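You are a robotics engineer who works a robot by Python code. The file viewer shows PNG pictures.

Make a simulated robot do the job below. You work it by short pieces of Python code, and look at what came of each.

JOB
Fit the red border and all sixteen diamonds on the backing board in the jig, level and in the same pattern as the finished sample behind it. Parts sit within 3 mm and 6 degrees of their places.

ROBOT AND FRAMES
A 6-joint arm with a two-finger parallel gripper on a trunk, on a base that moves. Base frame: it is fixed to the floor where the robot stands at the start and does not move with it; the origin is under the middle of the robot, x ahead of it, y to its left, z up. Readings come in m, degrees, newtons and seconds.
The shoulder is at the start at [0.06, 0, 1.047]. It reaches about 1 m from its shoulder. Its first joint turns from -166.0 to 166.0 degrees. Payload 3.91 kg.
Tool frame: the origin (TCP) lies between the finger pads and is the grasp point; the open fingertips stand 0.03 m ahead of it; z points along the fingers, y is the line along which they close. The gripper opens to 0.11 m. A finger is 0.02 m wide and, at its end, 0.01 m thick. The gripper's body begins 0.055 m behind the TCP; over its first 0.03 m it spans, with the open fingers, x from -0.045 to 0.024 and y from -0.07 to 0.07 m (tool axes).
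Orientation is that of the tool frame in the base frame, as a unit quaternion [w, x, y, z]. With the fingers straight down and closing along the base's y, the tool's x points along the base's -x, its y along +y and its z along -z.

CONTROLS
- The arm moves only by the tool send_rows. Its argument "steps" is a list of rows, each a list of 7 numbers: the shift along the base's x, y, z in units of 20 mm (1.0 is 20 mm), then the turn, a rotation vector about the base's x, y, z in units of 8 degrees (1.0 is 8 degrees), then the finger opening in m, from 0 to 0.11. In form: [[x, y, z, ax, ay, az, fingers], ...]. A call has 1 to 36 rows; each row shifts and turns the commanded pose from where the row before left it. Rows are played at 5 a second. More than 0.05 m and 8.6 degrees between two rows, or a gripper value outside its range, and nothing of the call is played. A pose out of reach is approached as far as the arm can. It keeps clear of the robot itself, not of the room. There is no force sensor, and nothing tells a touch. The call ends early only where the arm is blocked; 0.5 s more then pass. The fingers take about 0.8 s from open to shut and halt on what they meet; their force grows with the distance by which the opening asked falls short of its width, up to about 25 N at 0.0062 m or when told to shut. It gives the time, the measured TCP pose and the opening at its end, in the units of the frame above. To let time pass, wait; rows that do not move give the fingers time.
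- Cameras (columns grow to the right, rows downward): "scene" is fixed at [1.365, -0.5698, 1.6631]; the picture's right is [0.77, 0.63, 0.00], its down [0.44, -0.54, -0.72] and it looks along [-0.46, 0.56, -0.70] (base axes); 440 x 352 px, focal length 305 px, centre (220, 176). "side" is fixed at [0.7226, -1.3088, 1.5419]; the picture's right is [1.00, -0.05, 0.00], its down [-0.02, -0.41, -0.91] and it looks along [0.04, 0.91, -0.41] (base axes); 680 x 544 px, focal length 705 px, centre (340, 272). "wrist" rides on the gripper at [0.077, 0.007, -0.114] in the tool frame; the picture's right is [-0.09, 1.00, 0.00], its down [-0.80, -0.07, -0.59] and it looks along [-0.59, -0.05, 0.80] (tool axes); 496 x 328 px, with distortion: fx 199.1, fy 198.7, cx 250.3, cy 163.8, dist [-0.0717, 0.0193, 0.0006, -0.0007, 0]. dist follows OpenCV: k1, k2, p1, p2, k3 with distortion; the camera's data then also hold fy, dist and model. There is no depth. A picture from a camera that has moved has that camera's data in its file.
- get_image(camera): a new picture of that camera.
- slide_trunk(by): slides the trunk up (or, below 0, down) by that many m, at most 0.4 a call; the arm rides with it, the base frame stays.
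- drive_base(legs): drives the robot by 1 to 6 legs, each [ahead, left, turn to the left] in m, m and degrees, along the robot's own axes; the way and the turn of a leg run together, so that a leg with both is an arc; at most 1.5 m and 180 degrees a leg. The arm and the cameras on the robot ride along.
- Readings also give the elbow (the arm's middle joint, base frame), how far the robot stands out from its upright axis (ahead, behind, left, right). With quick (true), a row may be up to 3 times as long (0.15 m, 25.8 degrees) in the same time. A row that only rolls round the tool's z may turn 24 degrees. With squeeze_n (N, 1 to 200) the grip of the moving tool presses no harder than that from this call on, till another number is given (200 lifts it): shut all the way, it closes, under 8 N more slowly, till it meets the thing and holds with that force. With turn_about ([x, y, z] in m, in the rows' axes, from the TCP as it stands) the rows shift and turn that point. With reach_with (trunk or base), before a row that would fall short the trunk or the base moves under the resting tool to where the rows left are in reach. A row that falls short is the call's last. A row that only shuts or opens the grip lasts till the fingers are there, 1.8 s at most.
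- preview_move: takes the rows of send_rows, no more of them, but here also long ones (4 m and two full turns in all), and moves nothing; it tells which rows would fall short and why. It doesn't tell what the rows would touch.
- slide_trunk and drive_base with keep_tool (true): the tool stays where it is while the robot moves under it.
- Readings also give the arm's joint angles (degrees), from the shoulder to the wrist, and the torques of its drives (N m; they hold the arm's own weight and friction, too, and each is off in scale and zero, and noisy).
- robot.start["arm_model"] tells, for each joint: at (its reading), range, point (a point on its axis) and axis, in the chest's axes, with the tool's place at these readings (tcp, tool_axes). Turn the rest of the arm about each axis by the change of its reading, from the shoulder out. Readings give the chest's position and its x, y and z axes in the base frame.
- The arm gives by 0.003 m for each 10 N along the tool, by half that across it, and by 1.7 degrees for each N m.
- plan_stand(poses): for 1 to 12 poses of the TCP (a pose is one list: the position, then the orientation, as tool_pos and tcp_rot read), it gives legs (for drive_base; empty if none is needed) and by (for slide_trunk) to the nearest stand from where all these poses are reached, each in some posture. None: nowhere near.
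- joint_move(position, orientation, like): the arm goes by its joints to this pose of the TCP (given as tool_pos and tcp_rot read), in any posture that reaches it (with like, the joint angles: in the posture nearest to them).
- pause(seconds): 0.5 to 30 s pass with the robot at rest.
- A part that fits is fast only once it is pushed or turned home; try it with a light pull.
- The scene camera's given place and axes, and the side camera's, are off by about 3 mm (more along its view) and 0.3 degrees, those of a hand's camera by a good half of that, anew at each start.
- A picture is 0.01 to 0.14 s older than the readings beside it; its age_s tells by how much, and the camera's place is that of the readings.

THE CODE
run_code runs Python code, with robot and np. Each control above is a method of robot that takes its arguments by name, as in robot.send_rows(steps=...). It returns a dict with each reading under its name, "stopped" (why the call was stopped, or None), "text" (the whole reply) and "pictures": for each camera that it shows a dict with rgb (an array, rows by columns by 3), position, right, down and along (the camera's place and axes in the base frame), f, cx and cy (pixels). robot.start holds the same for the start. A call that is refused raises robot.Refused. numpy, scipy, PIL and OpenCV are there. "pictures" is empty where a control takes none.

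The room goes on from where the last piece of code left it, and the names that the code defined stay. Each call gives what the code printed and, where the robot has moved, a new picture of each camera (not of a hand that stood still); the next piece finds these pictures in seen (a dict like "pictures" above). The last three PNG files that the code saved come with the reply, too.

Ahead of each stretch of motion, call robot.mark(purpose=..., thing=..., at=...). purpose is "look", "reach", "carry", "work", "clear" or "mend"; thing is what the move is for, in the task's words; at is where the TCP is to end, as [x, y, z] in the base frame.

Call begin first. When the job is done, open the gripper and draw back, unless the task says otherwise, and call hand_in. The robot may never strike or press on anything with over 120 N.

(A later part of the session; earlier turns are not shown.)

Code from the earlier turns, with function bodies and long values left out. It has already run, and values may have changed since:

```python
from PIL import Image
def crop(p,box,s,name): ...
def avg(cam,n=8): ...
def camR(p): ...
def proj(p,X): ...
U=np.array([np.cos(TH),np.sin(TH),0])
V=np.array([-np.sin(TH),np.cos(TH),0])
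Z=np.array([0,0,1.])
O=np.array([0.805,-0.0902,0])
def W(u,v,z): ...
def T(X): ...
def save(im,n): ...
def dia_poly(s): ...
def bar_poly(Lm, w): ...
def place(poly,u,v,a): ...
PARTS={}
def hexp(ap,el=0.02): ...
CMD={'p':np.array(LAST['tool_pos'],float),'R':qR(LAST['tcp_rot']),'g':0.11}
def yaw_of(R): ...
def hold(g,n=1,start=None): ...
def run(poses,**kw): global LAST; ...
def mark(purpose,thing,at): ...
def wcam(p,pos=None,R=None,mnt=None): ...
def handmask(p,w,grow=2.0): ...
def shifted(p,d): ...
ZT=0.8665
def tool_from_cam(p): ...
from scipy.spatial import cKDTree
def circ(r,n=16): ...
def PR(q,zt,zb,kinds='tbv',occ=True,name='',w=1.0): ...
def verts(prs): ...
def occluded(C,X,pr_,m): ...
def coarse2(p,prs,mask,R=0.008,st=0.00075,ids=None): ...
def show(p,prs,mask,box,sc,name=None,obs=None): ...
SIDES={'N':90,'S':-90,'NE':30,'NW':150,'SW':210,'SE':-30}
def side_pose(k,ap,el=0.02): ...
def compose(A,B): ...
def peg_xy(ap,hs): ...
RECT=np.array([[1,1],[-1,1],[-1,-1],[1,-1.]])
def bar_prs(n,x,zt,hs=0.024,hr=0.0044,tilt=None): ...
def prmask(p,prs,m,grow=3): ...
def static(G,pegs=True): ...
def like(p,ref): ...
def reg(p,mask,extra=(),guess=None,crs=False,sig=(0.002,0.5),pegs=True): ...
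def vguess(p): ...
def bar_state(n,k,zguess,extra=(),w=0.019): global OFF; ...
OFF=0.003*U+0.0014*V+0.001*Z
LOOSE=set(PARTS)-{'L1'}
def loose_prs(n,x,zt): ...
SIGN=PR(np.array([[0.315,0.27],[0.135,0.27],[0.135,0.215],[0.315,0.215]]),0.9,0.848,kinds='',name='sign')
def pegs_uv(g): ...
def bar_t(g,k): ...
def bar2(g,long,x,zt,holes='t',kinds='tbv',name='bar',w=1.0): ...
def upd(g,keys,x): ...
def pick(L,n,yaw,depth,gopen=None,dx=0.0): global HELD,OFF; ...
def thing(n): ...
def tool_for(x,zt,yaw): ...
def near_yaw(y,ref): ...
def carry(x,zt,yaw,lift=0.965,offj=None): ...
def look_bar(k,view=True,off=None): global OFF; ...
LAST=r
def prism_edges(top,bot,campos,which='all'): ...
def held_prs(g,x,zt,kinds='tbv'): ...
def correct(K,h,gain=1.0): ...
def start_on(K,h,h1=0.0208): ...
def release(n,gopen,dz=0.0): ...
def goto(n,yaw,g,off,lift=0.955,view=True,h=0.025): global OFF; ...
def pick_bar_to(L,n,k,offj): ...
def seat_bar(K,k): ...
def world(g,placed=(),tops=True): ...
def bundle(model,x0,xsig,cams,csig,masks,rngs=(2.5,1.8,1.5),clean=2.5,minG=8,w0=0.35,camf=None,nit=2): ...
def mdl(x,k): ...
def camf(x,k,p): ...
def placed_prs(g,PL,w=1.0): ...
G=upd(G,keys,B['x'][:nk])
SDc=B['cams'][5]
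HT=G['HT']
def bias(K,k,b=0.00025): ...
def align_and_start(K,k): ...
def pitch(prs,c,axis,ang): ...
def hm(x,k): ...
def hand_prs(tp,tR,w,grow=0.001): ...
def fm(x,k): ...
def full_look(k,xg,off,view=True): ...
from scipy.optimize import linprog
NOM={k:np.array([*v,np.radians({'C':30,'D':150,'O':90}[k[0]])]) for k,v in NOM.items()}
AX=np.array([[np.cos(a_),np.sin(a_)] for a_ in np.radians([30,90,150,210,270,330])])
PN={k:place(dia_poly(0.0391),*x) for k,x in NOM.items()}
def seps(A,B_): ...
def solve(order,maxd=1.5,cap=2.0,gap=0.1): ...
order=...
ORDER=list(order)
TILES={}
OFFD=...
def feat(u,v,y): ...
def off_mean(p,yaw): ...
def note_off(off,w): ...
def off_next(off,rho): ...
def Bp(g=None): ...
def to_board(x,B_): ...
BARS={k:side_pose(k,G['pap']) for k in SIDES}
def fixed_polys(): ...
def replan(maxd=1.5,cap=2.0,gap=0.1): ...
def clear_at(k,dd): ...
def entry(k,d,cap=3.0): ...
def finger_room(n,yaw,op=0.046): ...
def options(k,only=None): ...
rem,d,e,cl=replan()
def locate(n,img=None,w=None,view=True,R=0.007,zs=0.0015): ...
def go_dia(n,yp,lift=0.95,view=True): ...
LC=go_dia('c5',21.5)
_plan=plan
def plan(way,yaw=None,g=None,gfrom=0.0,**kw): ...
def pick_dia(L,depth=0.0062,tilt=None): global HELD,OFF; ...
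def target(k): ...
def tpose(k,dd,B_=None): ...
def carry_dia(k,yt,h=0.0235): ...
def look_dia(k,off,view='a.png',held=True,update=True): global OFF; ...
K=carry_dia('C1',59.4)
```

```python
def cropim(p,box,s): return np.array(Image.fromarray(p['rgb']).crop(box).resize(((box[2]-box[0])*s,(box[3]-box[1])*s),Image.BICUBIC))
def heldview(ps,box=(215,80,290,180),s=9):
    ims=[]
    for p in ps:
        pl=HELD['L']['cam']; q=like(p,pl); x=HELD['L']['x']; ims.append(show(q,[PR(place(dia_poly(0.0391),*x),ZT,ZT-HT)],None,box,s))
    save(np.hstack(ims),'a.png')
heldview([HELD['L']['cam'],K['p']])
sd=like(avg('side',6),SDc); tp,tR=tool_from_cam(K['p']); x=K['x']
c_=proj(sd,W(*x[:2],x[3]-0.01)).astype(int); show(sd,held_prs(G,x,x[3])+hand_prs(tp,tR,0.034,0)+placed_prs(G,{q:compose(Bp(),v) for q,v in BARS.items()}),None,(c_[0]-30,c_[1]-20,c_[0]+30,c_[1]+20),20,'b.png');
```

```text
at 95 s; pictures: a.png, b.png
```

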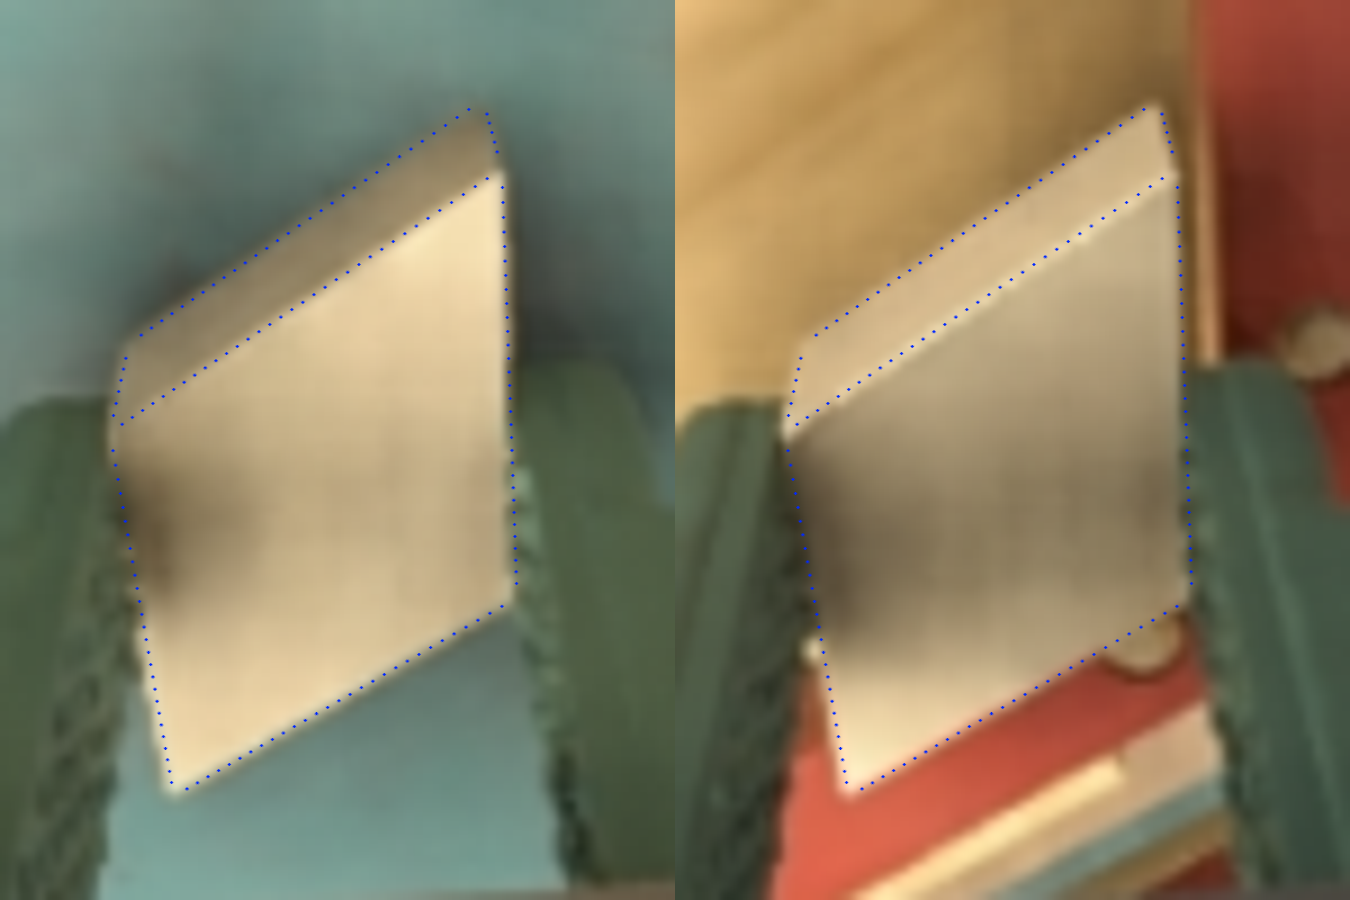

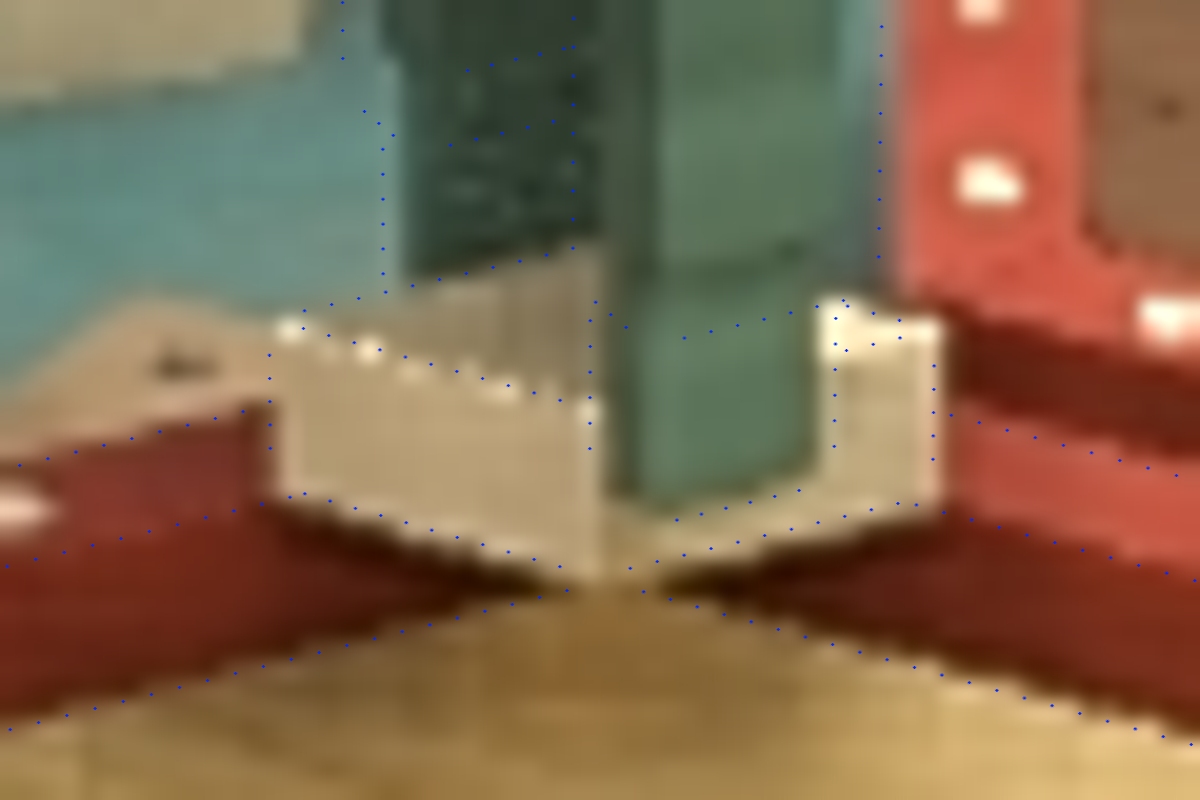

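```python
import inspect
_pe=prism_edges
def samples(p,prs,mask=None,step=1.2,clean=2.5):
    Vx=verts(prs); C=p['position']; IA=[];IB=[];TT=[];ID=[];USE=[];EID=[]; o=0; ne=0; al_=camR(p)[2]
    Q=proj(p,Vx); dep=(Vx-C)@al_; dist=np.linalg.norm(Vx-C,axis=1); good=dep/dist>0.45
    for k,pr_ in enumerate(prs):
        n=len(pr_['top']); rnd=n>8; kd=pr_['kinds']
        for e in prism_edges(pr_['top'],pr_['bot'],C):
            if rnd and e[0] not in kd: continue
            ia,ib={'t':(e[1],e[2]),'b':(n+e[1],n+e[2]),'v':(e[1],n+e[1])}[e[0]]; ia+=o;ib+=o
            if not(good[ia] or good[ib]): continue
            L=min(np.linalg.norm(Q[ia]-Q[ib]),400)
            if rnd and e[0]!='v': t=np.array([0.5])
            elif L<4: continue
            else: m=min(0.3,1.8/L); t=np.linspace(m,1-m,max(2,int(L/step)))
            use=e[0] in kd or ('s' in kd and (e[0]=='b' or (e[0]=='t' and e[3]<=0.004)))
            IA+=[ia]*len(t);IB+=[ib]*len(t);TT+=list(t);ID+=[k]*len(t);USE+=[use]*len(t); EID+=[(-k-1 if rnd and e[0]!='v' else ne)]*len(t); ne+=1
        o+=2*n
    IA,IB,TT,ID,USE,EID=map(np.array,(IA,IB,TT,ID,USE,EID))
    X=Vx[IA]*(1-TT[:,None])+Vx[IB]*TT[:,None]; q=proj(p,X); H,Wd=p['rgb'].shape[:2]
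    ok=(q[:,0]>4)&(q[:,0]<Wd-4)&(q[:,1]>4)&(q[:,1]<H-4)&((X-C)@al_/np.linalg.norm(X-C,axis=1)>0.45)
    if mask is not None:
        qi=np.clip(np.nan_to_num(q),0,[Wd-1,H-1]).astype(int); ok&=mask[qi[:,1],qi[:,0]]==0
    IA,IB,TT,ID,USE,EID,X,q=[v[ok] for v in (IA,IB,TT,ID,USE,EID,X,q)]; ok=np.ones(len(X),bool)
    for k,pr_ in enumerate(prs):
        if pr_['occ']: ok&=~(occluded(C,X,pr_,0.0)&(ID!=k))
    IA,IB,TT,ID,USE,EID,X,q=[v[ok] for v in (IA,IB,TT,ID,USE,EID,X,q)]
    d=proj(p,X+0.01*(Vx[IB]-Vx[IA]))-q; d/=np.linalg.norm(d,axis=1)[:,None]; nrm=np.c_[d[:,1],-d[:,0]]
    if clean and len(q):
        pairs=cKDTree(q).query_pairs(clean,output_type='ndarray')
        bad=pairs[(EID[pairs[:,0]]!=EID[pairs[:,1]])]
        USE=USE.copy(); USE[bad.ravel()]=False
    wt=np.array([pr_['w'] for pr_ in prs])[ID]
    return {k:v[USE] for k,v in dict(ia=IA,ib=IB,t=TT,id=ID,X=X,q=q,n=nrm,wt=wt).items()}
_held=held_prs
def held_prs(g,x,zt,kinds='tbv'): return _held(g,x,zt,'s' if kinds=='t' else kinds)
def cmd_for(K,dd,h,rho=0.45):
    """commanded position and yaw that put the held diamond at offset dd (mm) and bottom height h"""
    dv=place(np.array([(np.array(dd)-K['d'])/1000]),0,0,K['B'][2])[0]
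    return CMD['p']+dv[0]*U+dv[1]*V+(h-K['h'])*Z+(K['off']-off_next(K['off'],rho))
def insert(k,K,d,E,over=0.3,tips=0.002,rho=0.45):
    hf=K['h']-K['tips']+tips; u_=(d-E)/max(np.linalg.norm(d-E),1e-6); D=d+u_*over
    p1=cmd_for(K,E,min(K['h'],0.021),rho); p2=cmd_for(K,E,0.0135,rho); p3=cmd_for(K,D,hf,rho)
    mark('carry',thing(HELD['n']),p3)
    P=plan([p1],yaw=CMD['yaw']-K['a'],nmin=1); P+=plan([p2],start=P[-1],nmin=2); P+=plan([p3],start=P[-1],nmin=2); run(P)
    K2=look_dia(k,off_next(K['off'],rho)); return K2
K=look_dia('C1',K['off'],view=False,update=False); d,E,c_=target('C1')
K=insert('C1',K,d,E)
```

```text
vision - cmd [ 5.54 -3.6   0.78] [ 0.14  0.18 -0.18] [0.094] board [0.   0.17 0.11] moved {}
  held - predicted [ 0.22 -0.03 -0.01  0.17] [0.122] | from nominal [ 2.44 -4.81] -0.38 deg height 23.9 tips 16.7 room 5.37 [-0.39, -17.75, 1.44, -4.44, -0.55, -0.01, -0.05]
C1 target [-0.43  0.75] entry [ 1.27 -2.15] room 3.00 later {'C3': 2.0, 'D5': 2.0, 'D4': 1.9, 'D6': 2.0, 'O2': 2.0, 'O3': 2.0, 'C2': 2.0, 'D1': 2.0, 'C6': 2.0, 'C4': 2.0, 'D3': 1.6, 'O1': 1.6, 'O4': 2.0, 'D2': 2.0, 'C5': 1.9}
t 96.4 rows 5 cmd [-54.7  57.1 917.8] yaw 59.5 err [ 4.  -1.5  4.2] [-0.22 -0.05 -0.21] grip 0.0331 stopped None
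   ["joints allow a turn about the tool's z of: [120.0, -210.0]"]
vision - cmd [ 6.83 -4.66  2.18] [ 0.06  0.12 -0.02] [0.099] board [-0.    0.13  0.11] moved {}
  held - predicted [ 0.34 -0.02  0.02  0.2 ] [0.117] | from nominal [ 1.3  -1.33] 0.20 deg height 10.7 tips 3.5 room 2.20 [-1.12, -16.06, 1.43, -5.56, -0.22, -1.02, 0.01]
at 96 s; pictures: scene, wrist, side, a.png
```

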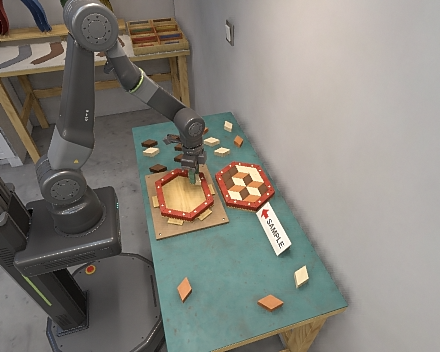

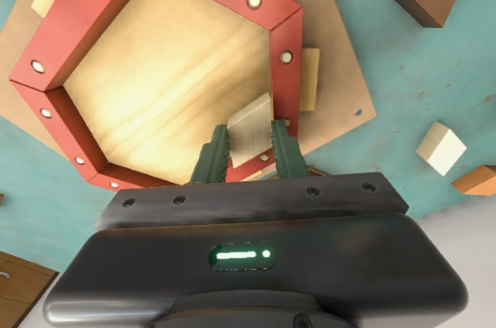

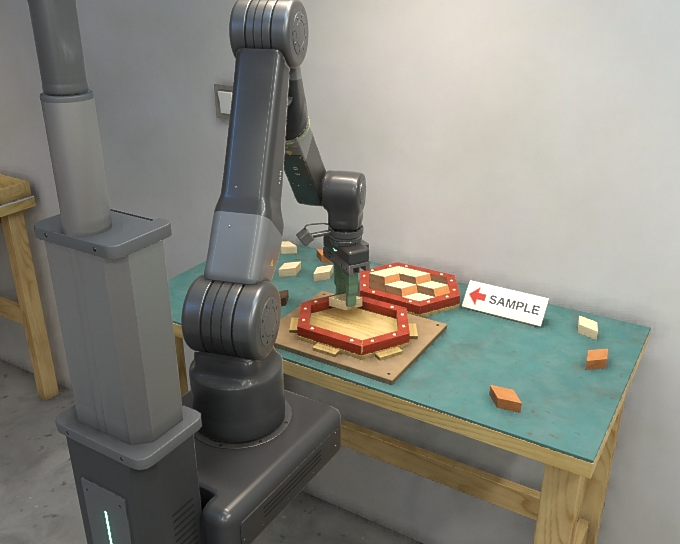

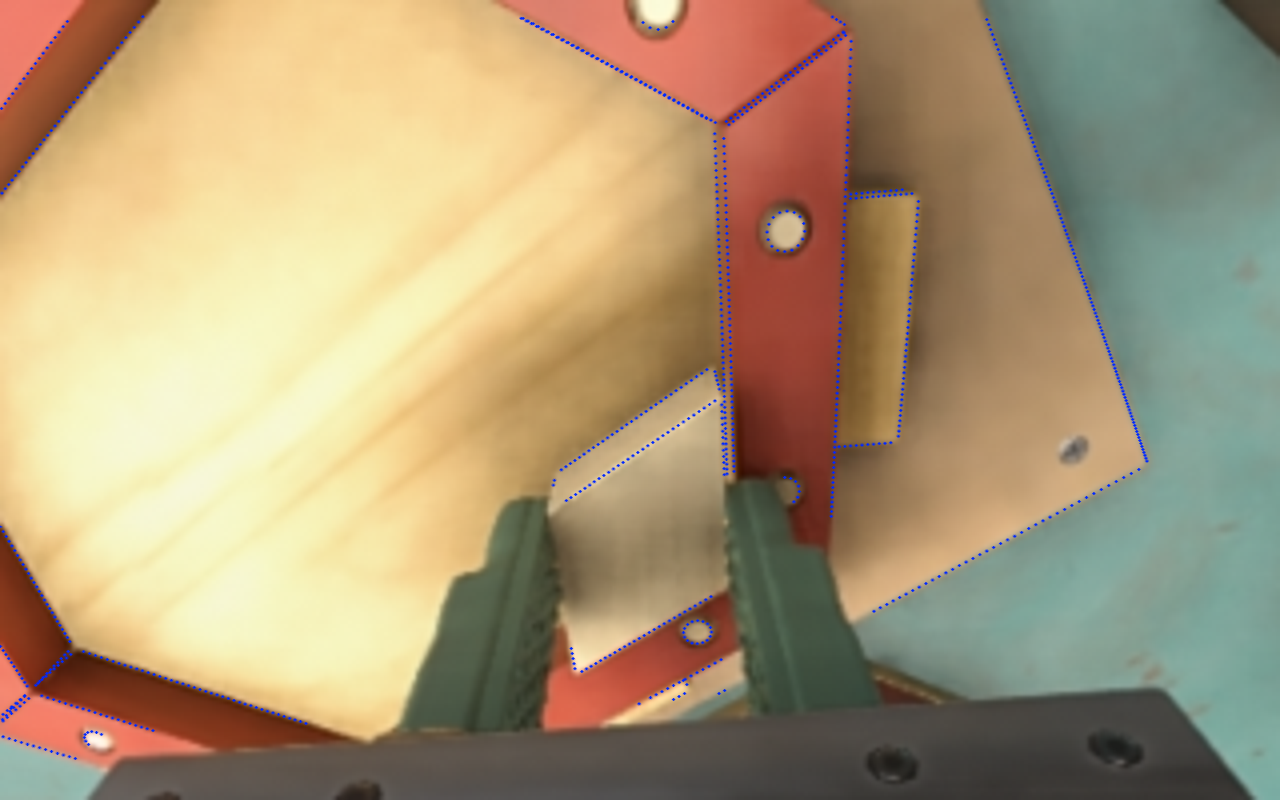

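```python
sd=like(avg('side',8),SDc); sc=avg('scene',8); tp,tR=tool_from_cam(K['p']); x=K['x']
PP=held_prs(G,x,x[3])+hand_prs(tp,tR,0.034,-0.001)+placed_prs(G,{q:compose(Bp(),v) for q,v in BARS.items()})
c_=proj(sd,W(*x[:2],x[3]-0.01)).astype(int); show(sd,PP,None,(c_[0]-35,c_[1]-22,c_[0]+30,c_[1]+20),20,'b.png')
crop(K['p'],(240,90,320,180),11,'a.png'); crop(sd,(290,320,375,365),18,'c.png')
pg=pegs_uv(G)['NW']; print([ (tR.inv().apply(W(q[0],q[1],G['zb']+0.0195)-tp)*1000).round(1) for q in pg])
```

```text
[array([ 6.4, 29.4, 32.9]), array([54.4, 29.4, 32.9])]
at 96 s; pictures: b.png, a.png, c.png
```

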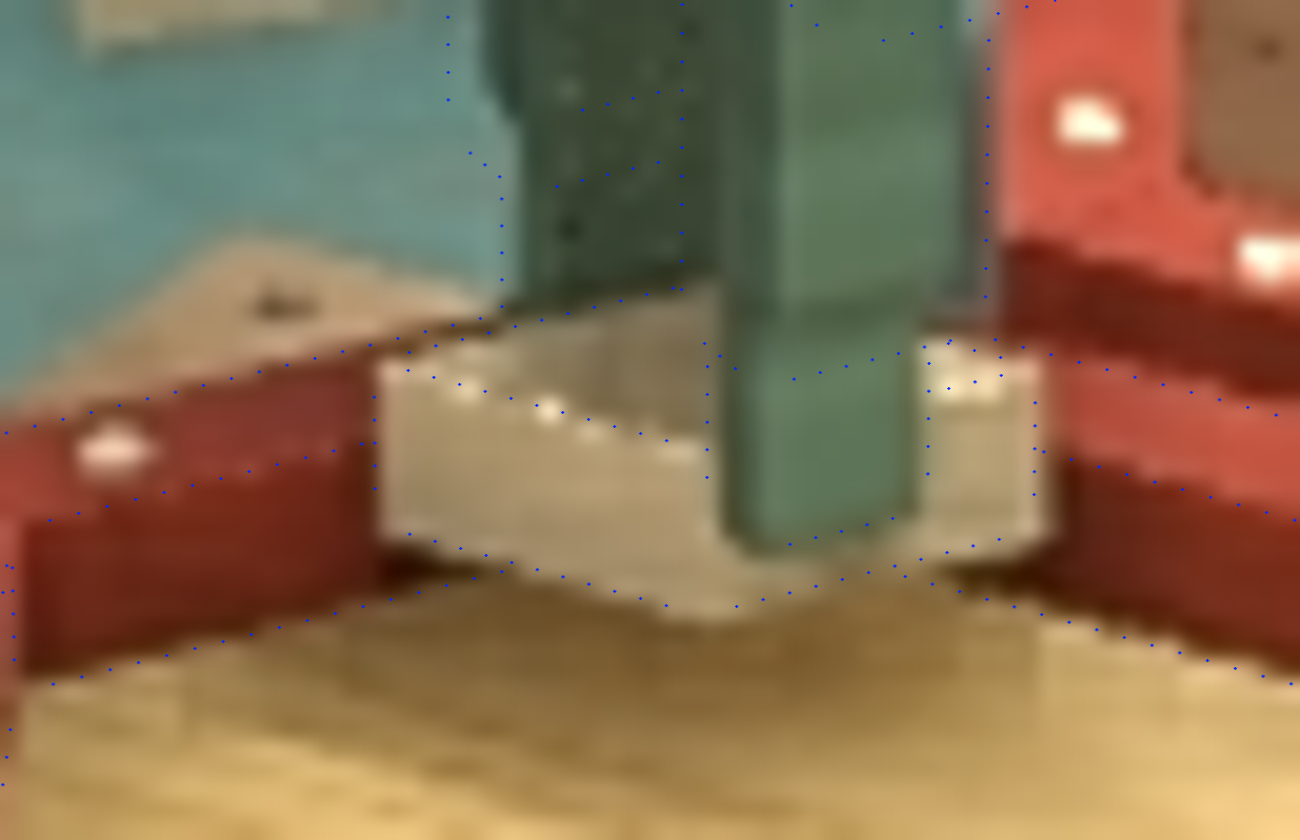

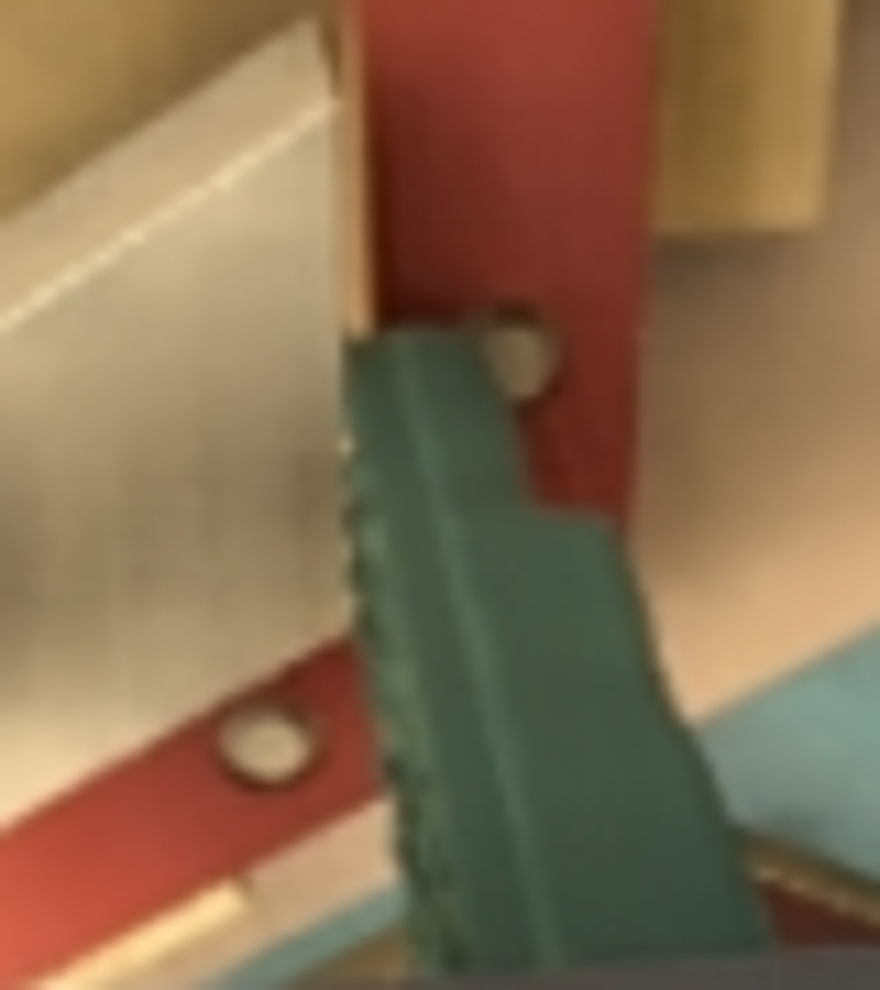

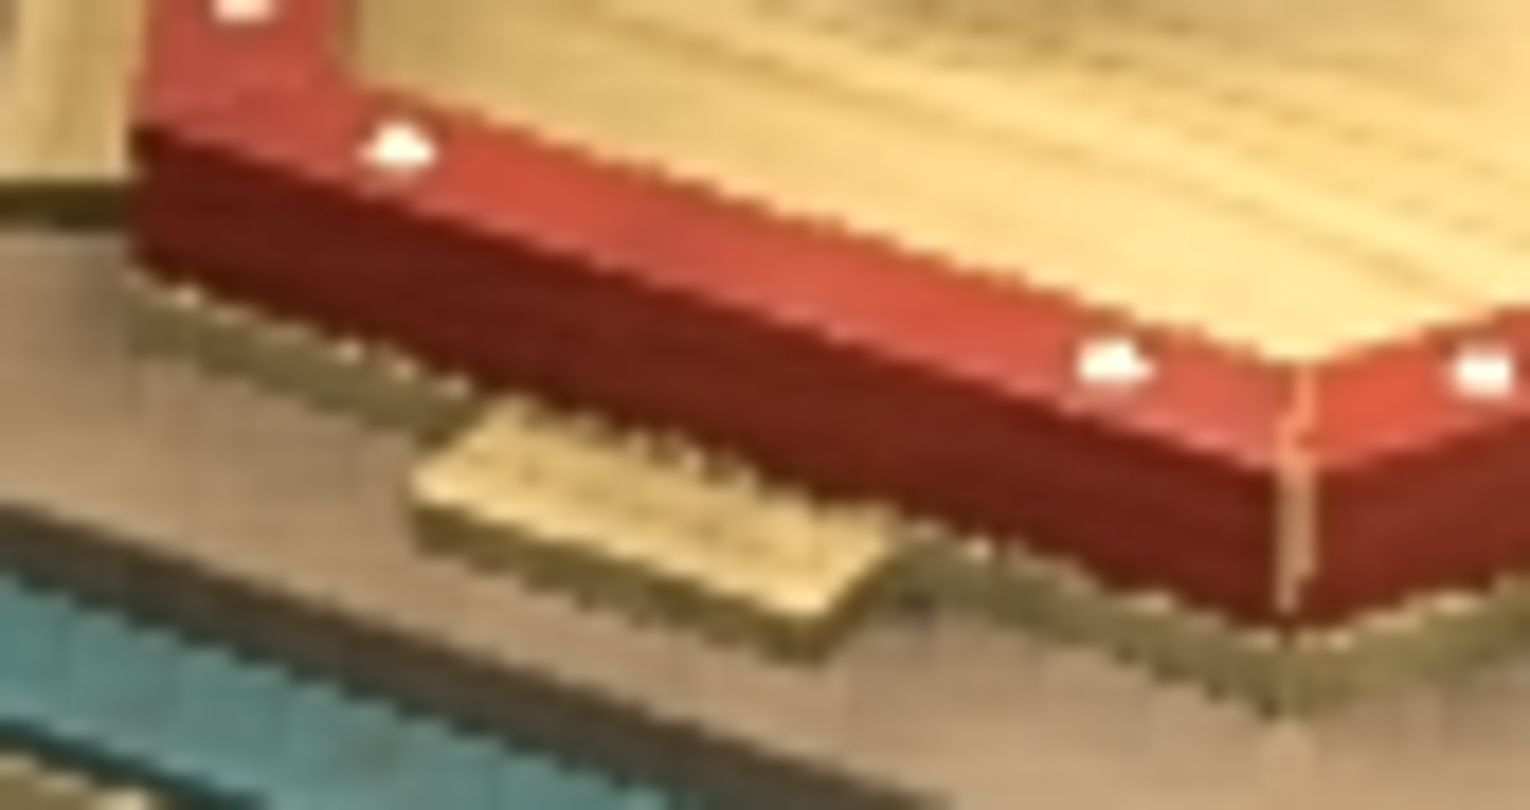

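```python
p1=CMD['p']+[0,0,0.0028]
mark('carry',thing('c5'),p1); run(plan([p1],nmin=2))
K=look_dia('C1',off_mean(CMD['p'],CMD['yaw']))
```

```text
t 97.1 rows 2 cmd [-54.7  57.1 920.6] yaw 59.5 err [ 1.5 -1.7  0.3] [-0.09 -0.14 -0.21] grip 0.0331 stopped None
   ["joints allow a turn about the tool's z of: [120.0, -210.0]"]
vision - cmd [ 5.26 -2.98  0.62] [ 0.09  0.14 -0.03] [0.099] board [-0.03  0.11  0.06] moved {}
  held - predicted [-0.03 -0.02  0.02  0.14] [0.096] | from nominal [-0.63  0.32] 0.18 deg height 11.9 tips 4.7 room 0.18 [-0.17, -18.08, 1.35, -5.07, -0.61, -0.16, -0.12]
at 97 s; pictures: scene, wrist, side, a.png
```

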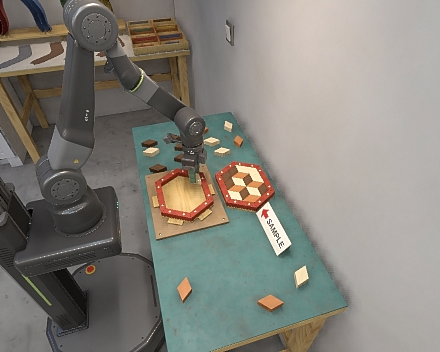

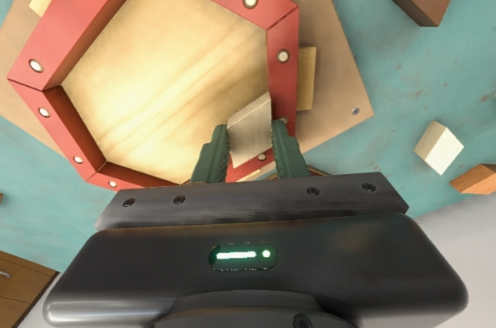

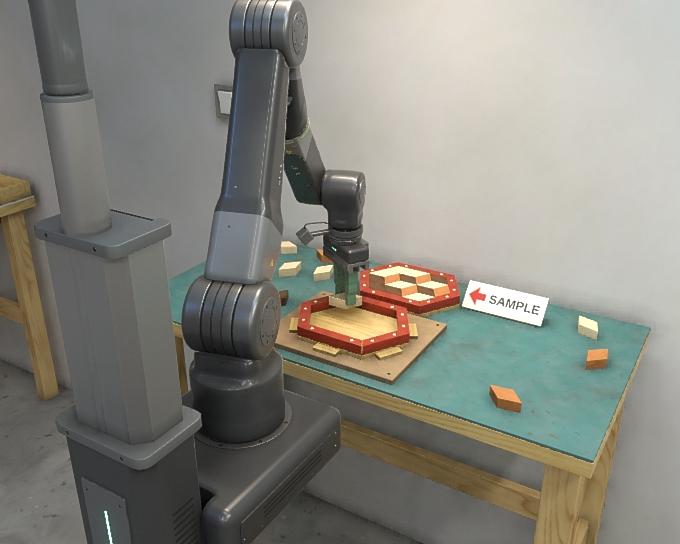

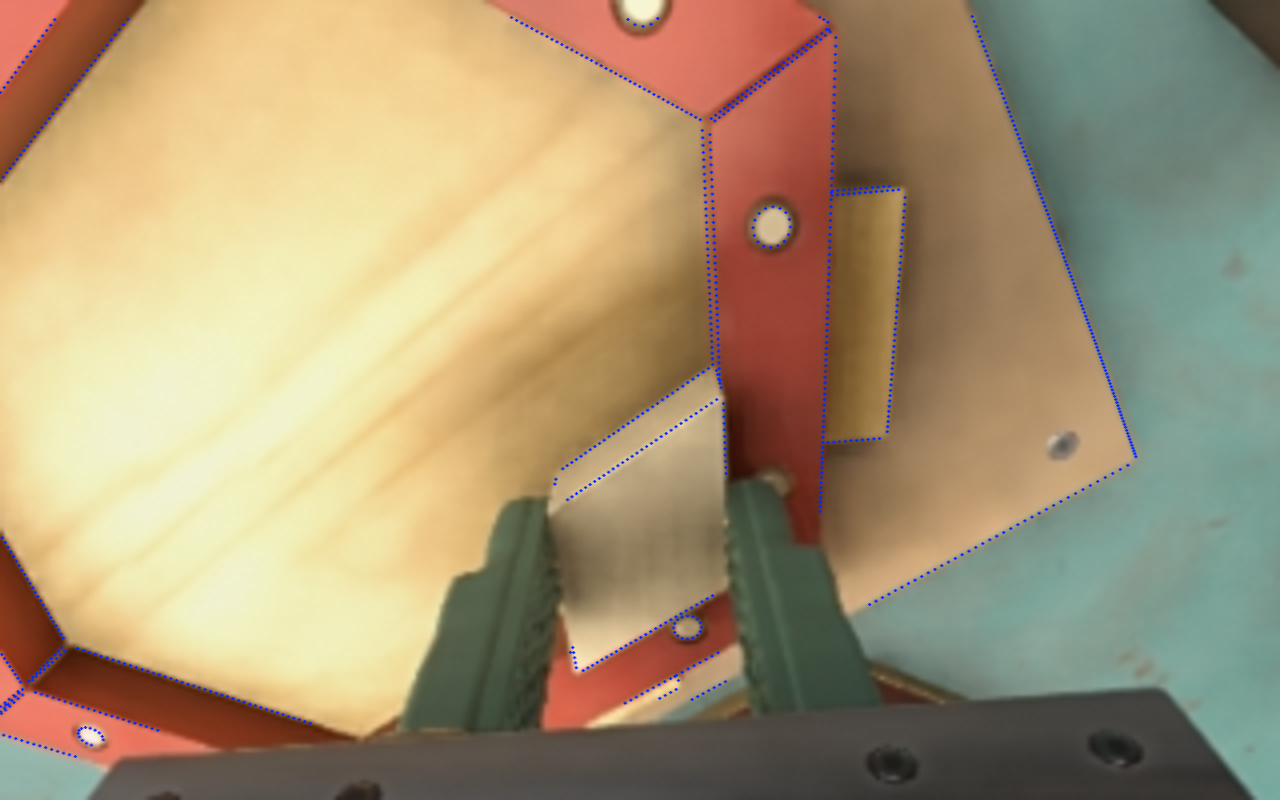

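```python
def let_go(k,K,gop=0.0385):
    n=HELD['n']; mark('clear',thing(n),CMD['p']); run(hold(gop,1))
    TILES[k]=np.r_[K['xb'][:2],NOM[k][2]+K['a']]
    K2=look_dia(k,K['off'],held=False,view='a.png')
    print(k,'lies at',((TILES[k]-NOM[k])*[1000,1000,57.3]).round(2))
    sd=like(avg('side',4),SDc); show(sd,placed_prs(G,{k:compose(Bp(),TILES[k])}),None,(290,280,420,365),8,'b.png'); return K2
K2=let_go('C1',K)
```

```text
t 98.1 rows 1 cmd [-54.7  57.1 920.6] yaw 59.5 err [0.7 0.1 3.5] [-0.22 -0.05 -0.21] grip 0.0386 stopped None
   ["joints allow a turn about the tool's z of: [120.0, -210.0]"]
vision - cmd [ 4.74 -3.07  1.2 ] [ 0.07  0.13 -0.03] [0.096] board [-0.08  0.06  0.01] moved {'C1': [0.6, -0.6, -0.0]}
C1 lies at [-0.02 -0.24  0.13]
at 98 s; pictures: scene, wrist, side, a.png, b.png
```

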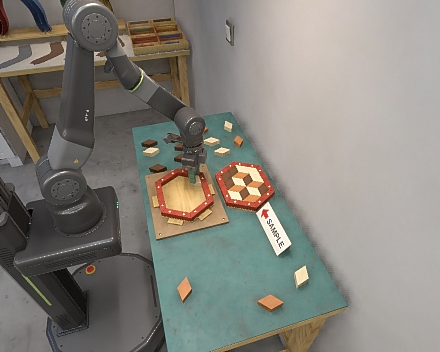

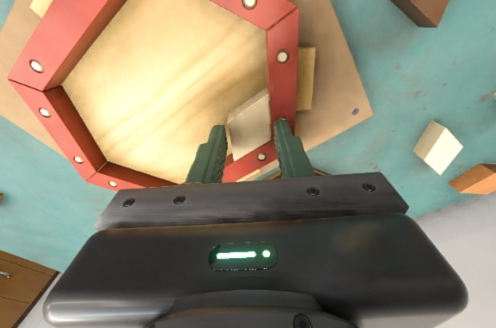

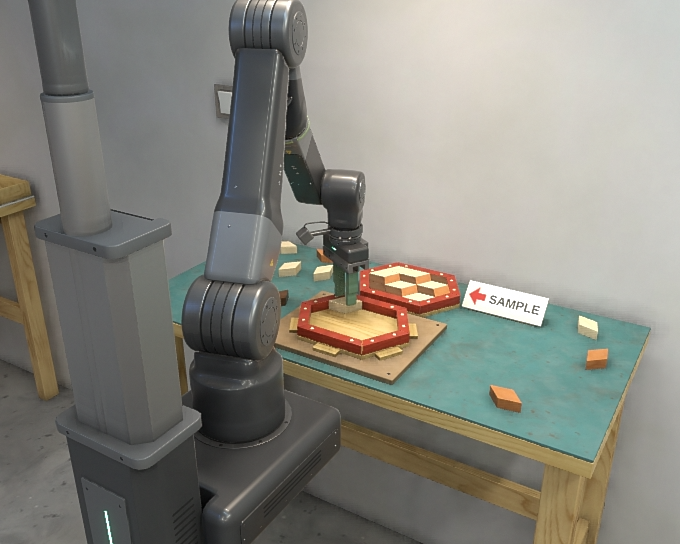

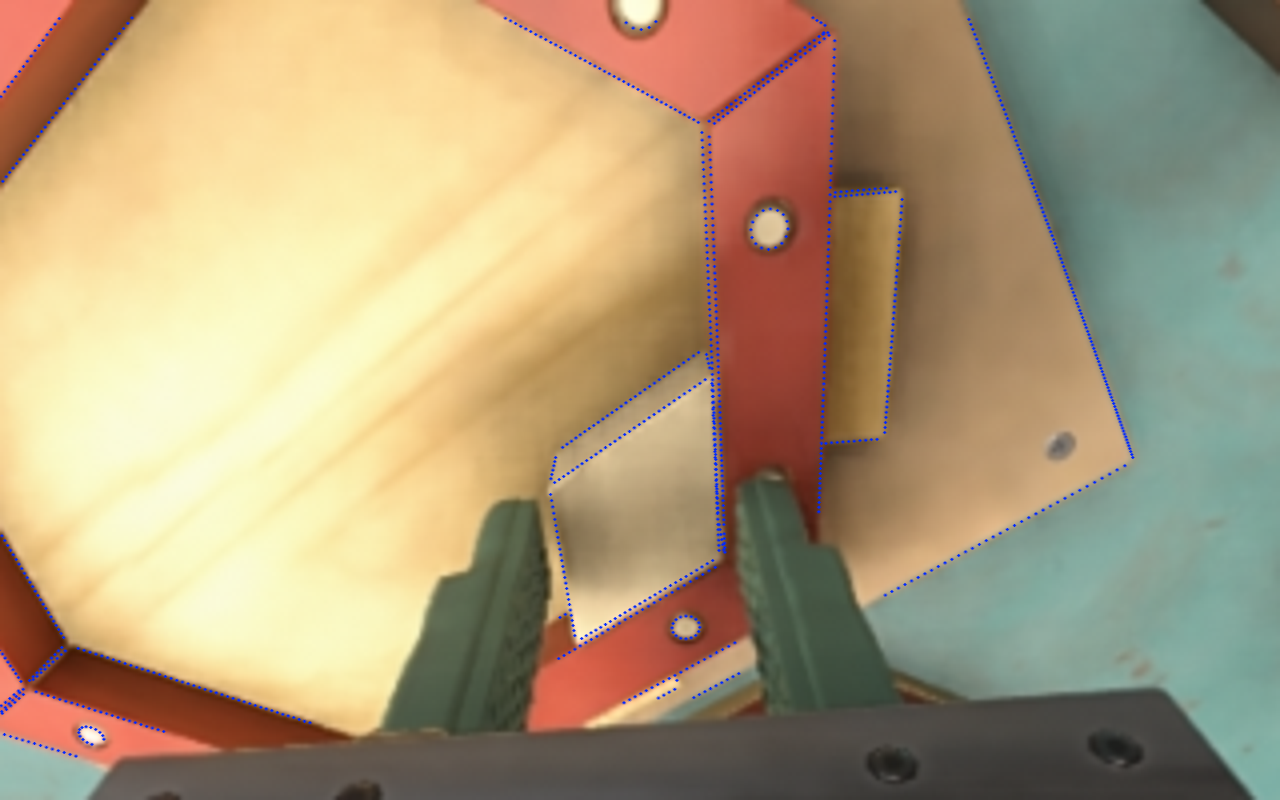

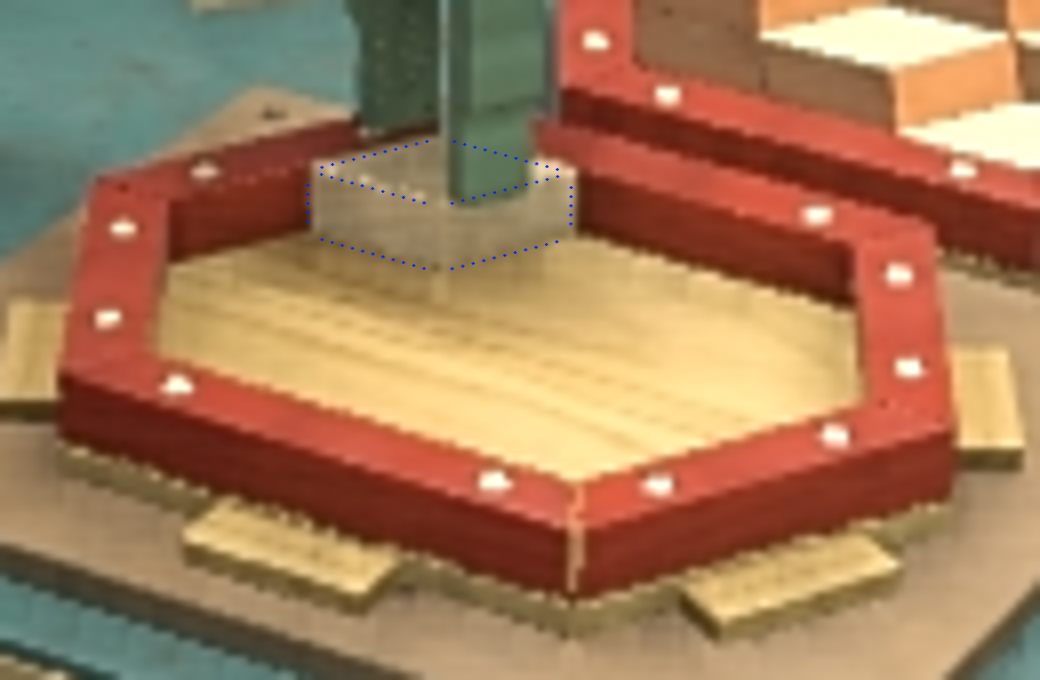

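```python
def peg_room(k,yaw,dx,op=0.0385):
    x=NOM[k]; pg=np.vstack([place(np.array([[-h,0],[h,0]]),*side_pose(q,G['pap'])) for q in SIDES for h in [0.044 if q in('N','S') else 0.024]])
    L=place(pg-x[:2],0,0,-yaw)-[dx,0]; ex=np.maximum(np.abs(L[:,0])-0.01,0); ey=np.maximum(np.abs(L[:,1])-op/2-0.01,0); return np.hypot(ex,ey).min()-0.004
def grip_dx(k,yt):
    for a_ in np.arange(0,0.0121,0.0005):
        for s in (1,-1):
            if peg_room(k,np.radians(yt),s*a_)>=0.002: return s*a_
for k in ORDER:
    print(k,[(y,grip_dx(k,y)) for y in {'C':(60,180),'D':(120,180),'O':(60,120)}[k[0]]])
def pick_dia(L,depth=0.0052,dx=0.0):
    global HELD,OFF
    n=L['n']; s=np.radians(30)*np.sign((L['yp']-PARTS[n][2]+np.pi/2)%np.pi-np.pi/2); yaw=L['yp']+(L['ang']+s-L['yp']+np.pi/2)%np.pi-np.pi/2
    o=off_next(L['off'],0.45); g=L['c']+L['off']-o+[0,0,0.03-depth]+L.get('dx',0)*(np.cos(yaw)*U+np.sin(yaw)*V)
    mark('reach',thing(n),g)
    P=plan([g+[0,0,0.013],g],yaw=yaw,vmax=0.011,rad=0.01,hold1=0.01); run(P)
    PARTS[n][:3]=L['x']; OFF=o; L1=locate(n,view=False,R=0.002,zs=0.0008); tp,tR=tool_from_cam(L1['cam']); dep=ZT-(tp[2]-0.03); P=[]
    if abs(dep-depth)>0.0013: print('depth was',dep); P=plan([CMD['p']+[0,0,(dep-depth)*0.8]],nmin=1)
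    r=run(P+hold(0.0,1,P[-1] if P else None))
    OFF=L1['off']; L2=locate(n,w=r['grip_width'],view='b.png',R=0.003,zs=0.0008); LOOSE.discard(n); note_off(L2['off'],1)
    tp,tR=tool_from_cam(L2['cam']); x=L2['x']
    HELD=dict(n=n,c=tR.inv().apply(W(x[0],x[1],ZT)-tp),ang=(x[2]-yaw_of(tR)+np.pi/2)%np.pi-np.pi/2,w=r['grip_width'],L=L2)
    print('held top centre in tool',(HELD['c']*1000).round(2),'angle',np.degrees(HELD['ang']).round(2),'depth %.1f'%(30-HELD['c'][2]*1000))
    assert 0.031<r['grip_width']<0.0355 and 0.003<0.03-HELD['c'][2]<0.0085 and abs(abs(np.degrees(HELD['ang']))-30)<2
def goto(n,yaw,g,off,lift=0.955,view=True,h=0.025,dx=0.0):
    global OFF
    x=PARTS[n]; hov=W(x[0],x[1],ZT+0.03+h)-off+dx*(np.cos(yaw)*U+np.sin(yaw)*V); p=CMD['p']
    mark('reach',thing(n),hov)
    run(plan([np.r_[p[:2],lift],np.r_[hov[:2],lift],hov],yaw=yaw,g=g,hold0=0.015,hold1=0.008,rad=0.035,gfrom=0.3))
    OFF=off; return locate(n,view=view)
def go_dia(n,yp,k,yt,lift=0.95,view=True):
    dx=grip_dx(k,yt); yp=np.radians(yp); L=goto(n,yp,0.046,off_mean(W(*PARTS[n][:2],0.9),yp),lift=lift,view=view,h=0.02,dx=dx); note_off(L['off'],0.6); L.update(yp=yp,n=n,dx=dx,k=k,yt=yt); return L
LC=go_dia('c3',112.7,'C3',59.4)
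```

```text
C1 [(60, np.float64(0.01)), (180, np.float64(0.01))]
C3 [(60, np.float64(0.002)), (180, np.float64(0.0))]
D5 [(120, np.float64(-0.0105)), (180, np.float64(0.01))]
D4 [(120, np.float64(-0.0025)), (180, np.float64(0.0))]
D6 [(120, np.float64(0.0)), (180, np.float64(0.0))]
O2 [(60, np.float64(0.0)), (120, np.float64(0.0))]
O3 [(60, np.float64(0.0105)), (120, np.float64(-0.0105))]
C2 [(60, np.float64(0.0)), (180, np.float64(0.0))]
D1 [(120, np.float64(0.01)), (180, np.float64(-0.01))]
C6 [(60, np.float64(-0.01)), (180, np.float64(-0.0105))]
C4 [(60, np.float64(0.0)), (180, np.float64(0.0))]
D3 [(120, np.float64(0.0)), (180, np.float64(0.0))]
O1 [(60, np.float64(0.0)), (120, np.float64(0.0))]
O4 [(60, np.float64(0.0)), (120, np.float64(0.0))]
D2 [(120, np.float64(0.0)), (180, np.float64(0.0))]
C5 [(60, np.float64(0.0)), (180, np.float64(0.0))]
t 100.8 rows 9 cmd [-202.6  205.5  914.9] yaw 112.7 err [1.6 1.8 2.2] [ 0.16 -0.02 -0.25] grip 0.0463 stopped None
   ["joints allow a turn about the tool's z of: [170.0, -170.0]"]
c3 vision - cmd [ 4.63 -1.04  0.51] [-0.08  0.19  0.02] [0.142] part moved [-0.31  0.28 -1.59] n 664 sdz 0.32
at 101 s; pictures: scene, wrist, side, a.png
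```

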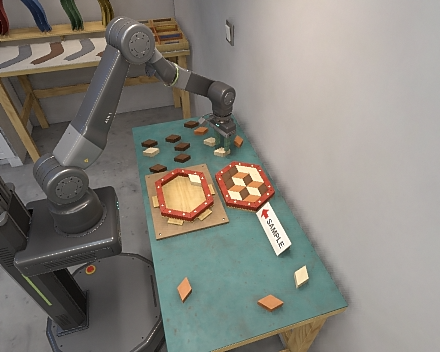

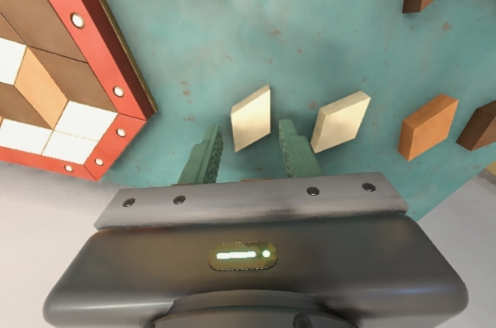

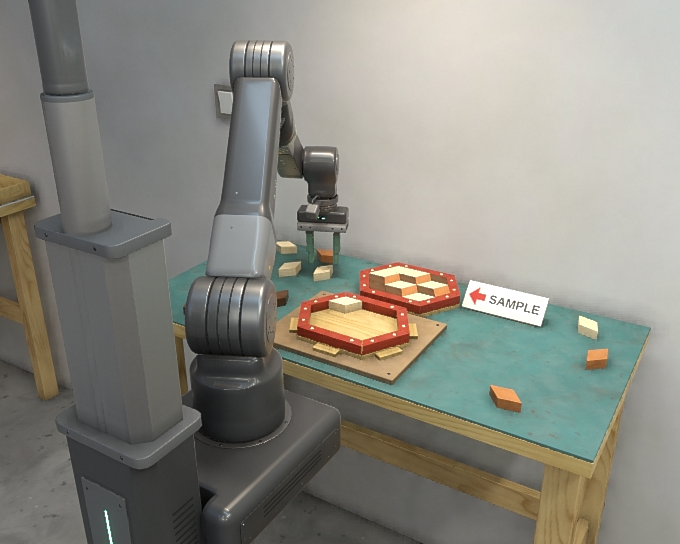

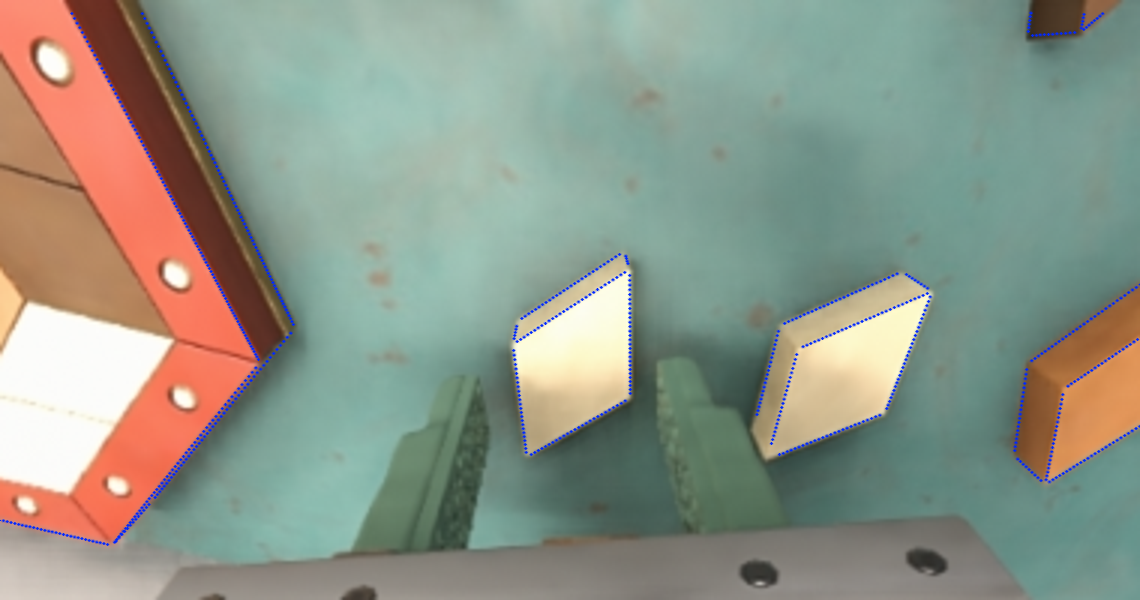

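```python
HULL=[(like(avg('side',3),SDc),avg('scene',3),tool_from_cam(LC['cam']),LAST)]
LC['dx']=0.003
pick_dia(LC)
K=carry_dia('C3',59.4)
```

```text
t 101.9 rows 4 cmd [-204.   207.2  890.3] yaw 111.1 err [3.  2.7 2.9] [-0.16  0.02  0.08] grip 0.0463 stopped None
   ["joints allow a turn about the tool's z of: [160.0, -170.0]"]
c3 vision - cmd [4.79 0.39 0.93] [-0.19 -0.05  0.18] [0.13] part moved [-0.18 -0.05 -0.32] n 740 sdz 0.26
t 103.2 rows 1 cmd [-204.   207.2  890.3] yaw 111.1 err [3.2 2.4 3.1] [0.11 0.23 0.08] grip 0.0332 stopped None
   ["joints allow a turn about the tool's z of: [160.0, -170.0]"]
c3 vision - cmd [ 4.86 -0.22  1.41] [-0.24  0.17  0.07] [0.139] part moved [0.18 0.22 0.76] n 670 sdz 0.27
held top centre in tool [ 3.    0.5  25.26] angle -29.29 depth 4.7
C3 target [-0.09  0.37] entry [ 3.81 -2.53] room 3.00 later {'D5': 2.0, 'D4': 1.4, 'D6': 2.0, 'O2': 2.0, 'O3': 2.0, 'C2': 2.0, 'D1': 2.0, 'C6': 2.0, 'C4': 2.0, 'D3': 1.6, 'O1': 1.4, 'O4': 2.0, 'D2': 1.9, 'C5': 2.0}
t 106.2 rows 10 cmd [-69.1  19.9 934.8] yaw 58.8 err [0.5 1.6 2.4] [0.11 0.02 0.12] grip 0.0332 stopped None
   ["joints allow a turn about the tool's z of: [120.0, -220.0]"]
vision - cmd [ 3.75 -1.76  1.83] [0.12 0.26 0.15] [0.093] board [-0.1   0.07 -0.01] moved {}
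  held - predicted [ 0.1  -0.18 -0.08 -0.03] [0.09] | from nominal [ 2.74 -2.99] 0.08 deg height 24.9 tips 20.2 room 1.86 [-0.81, -15.82, 1.43, -4.56, -0.61, 0.09, -0.04]
at 106 s; pictures: scene, wrist, side, b.png, a.png
```

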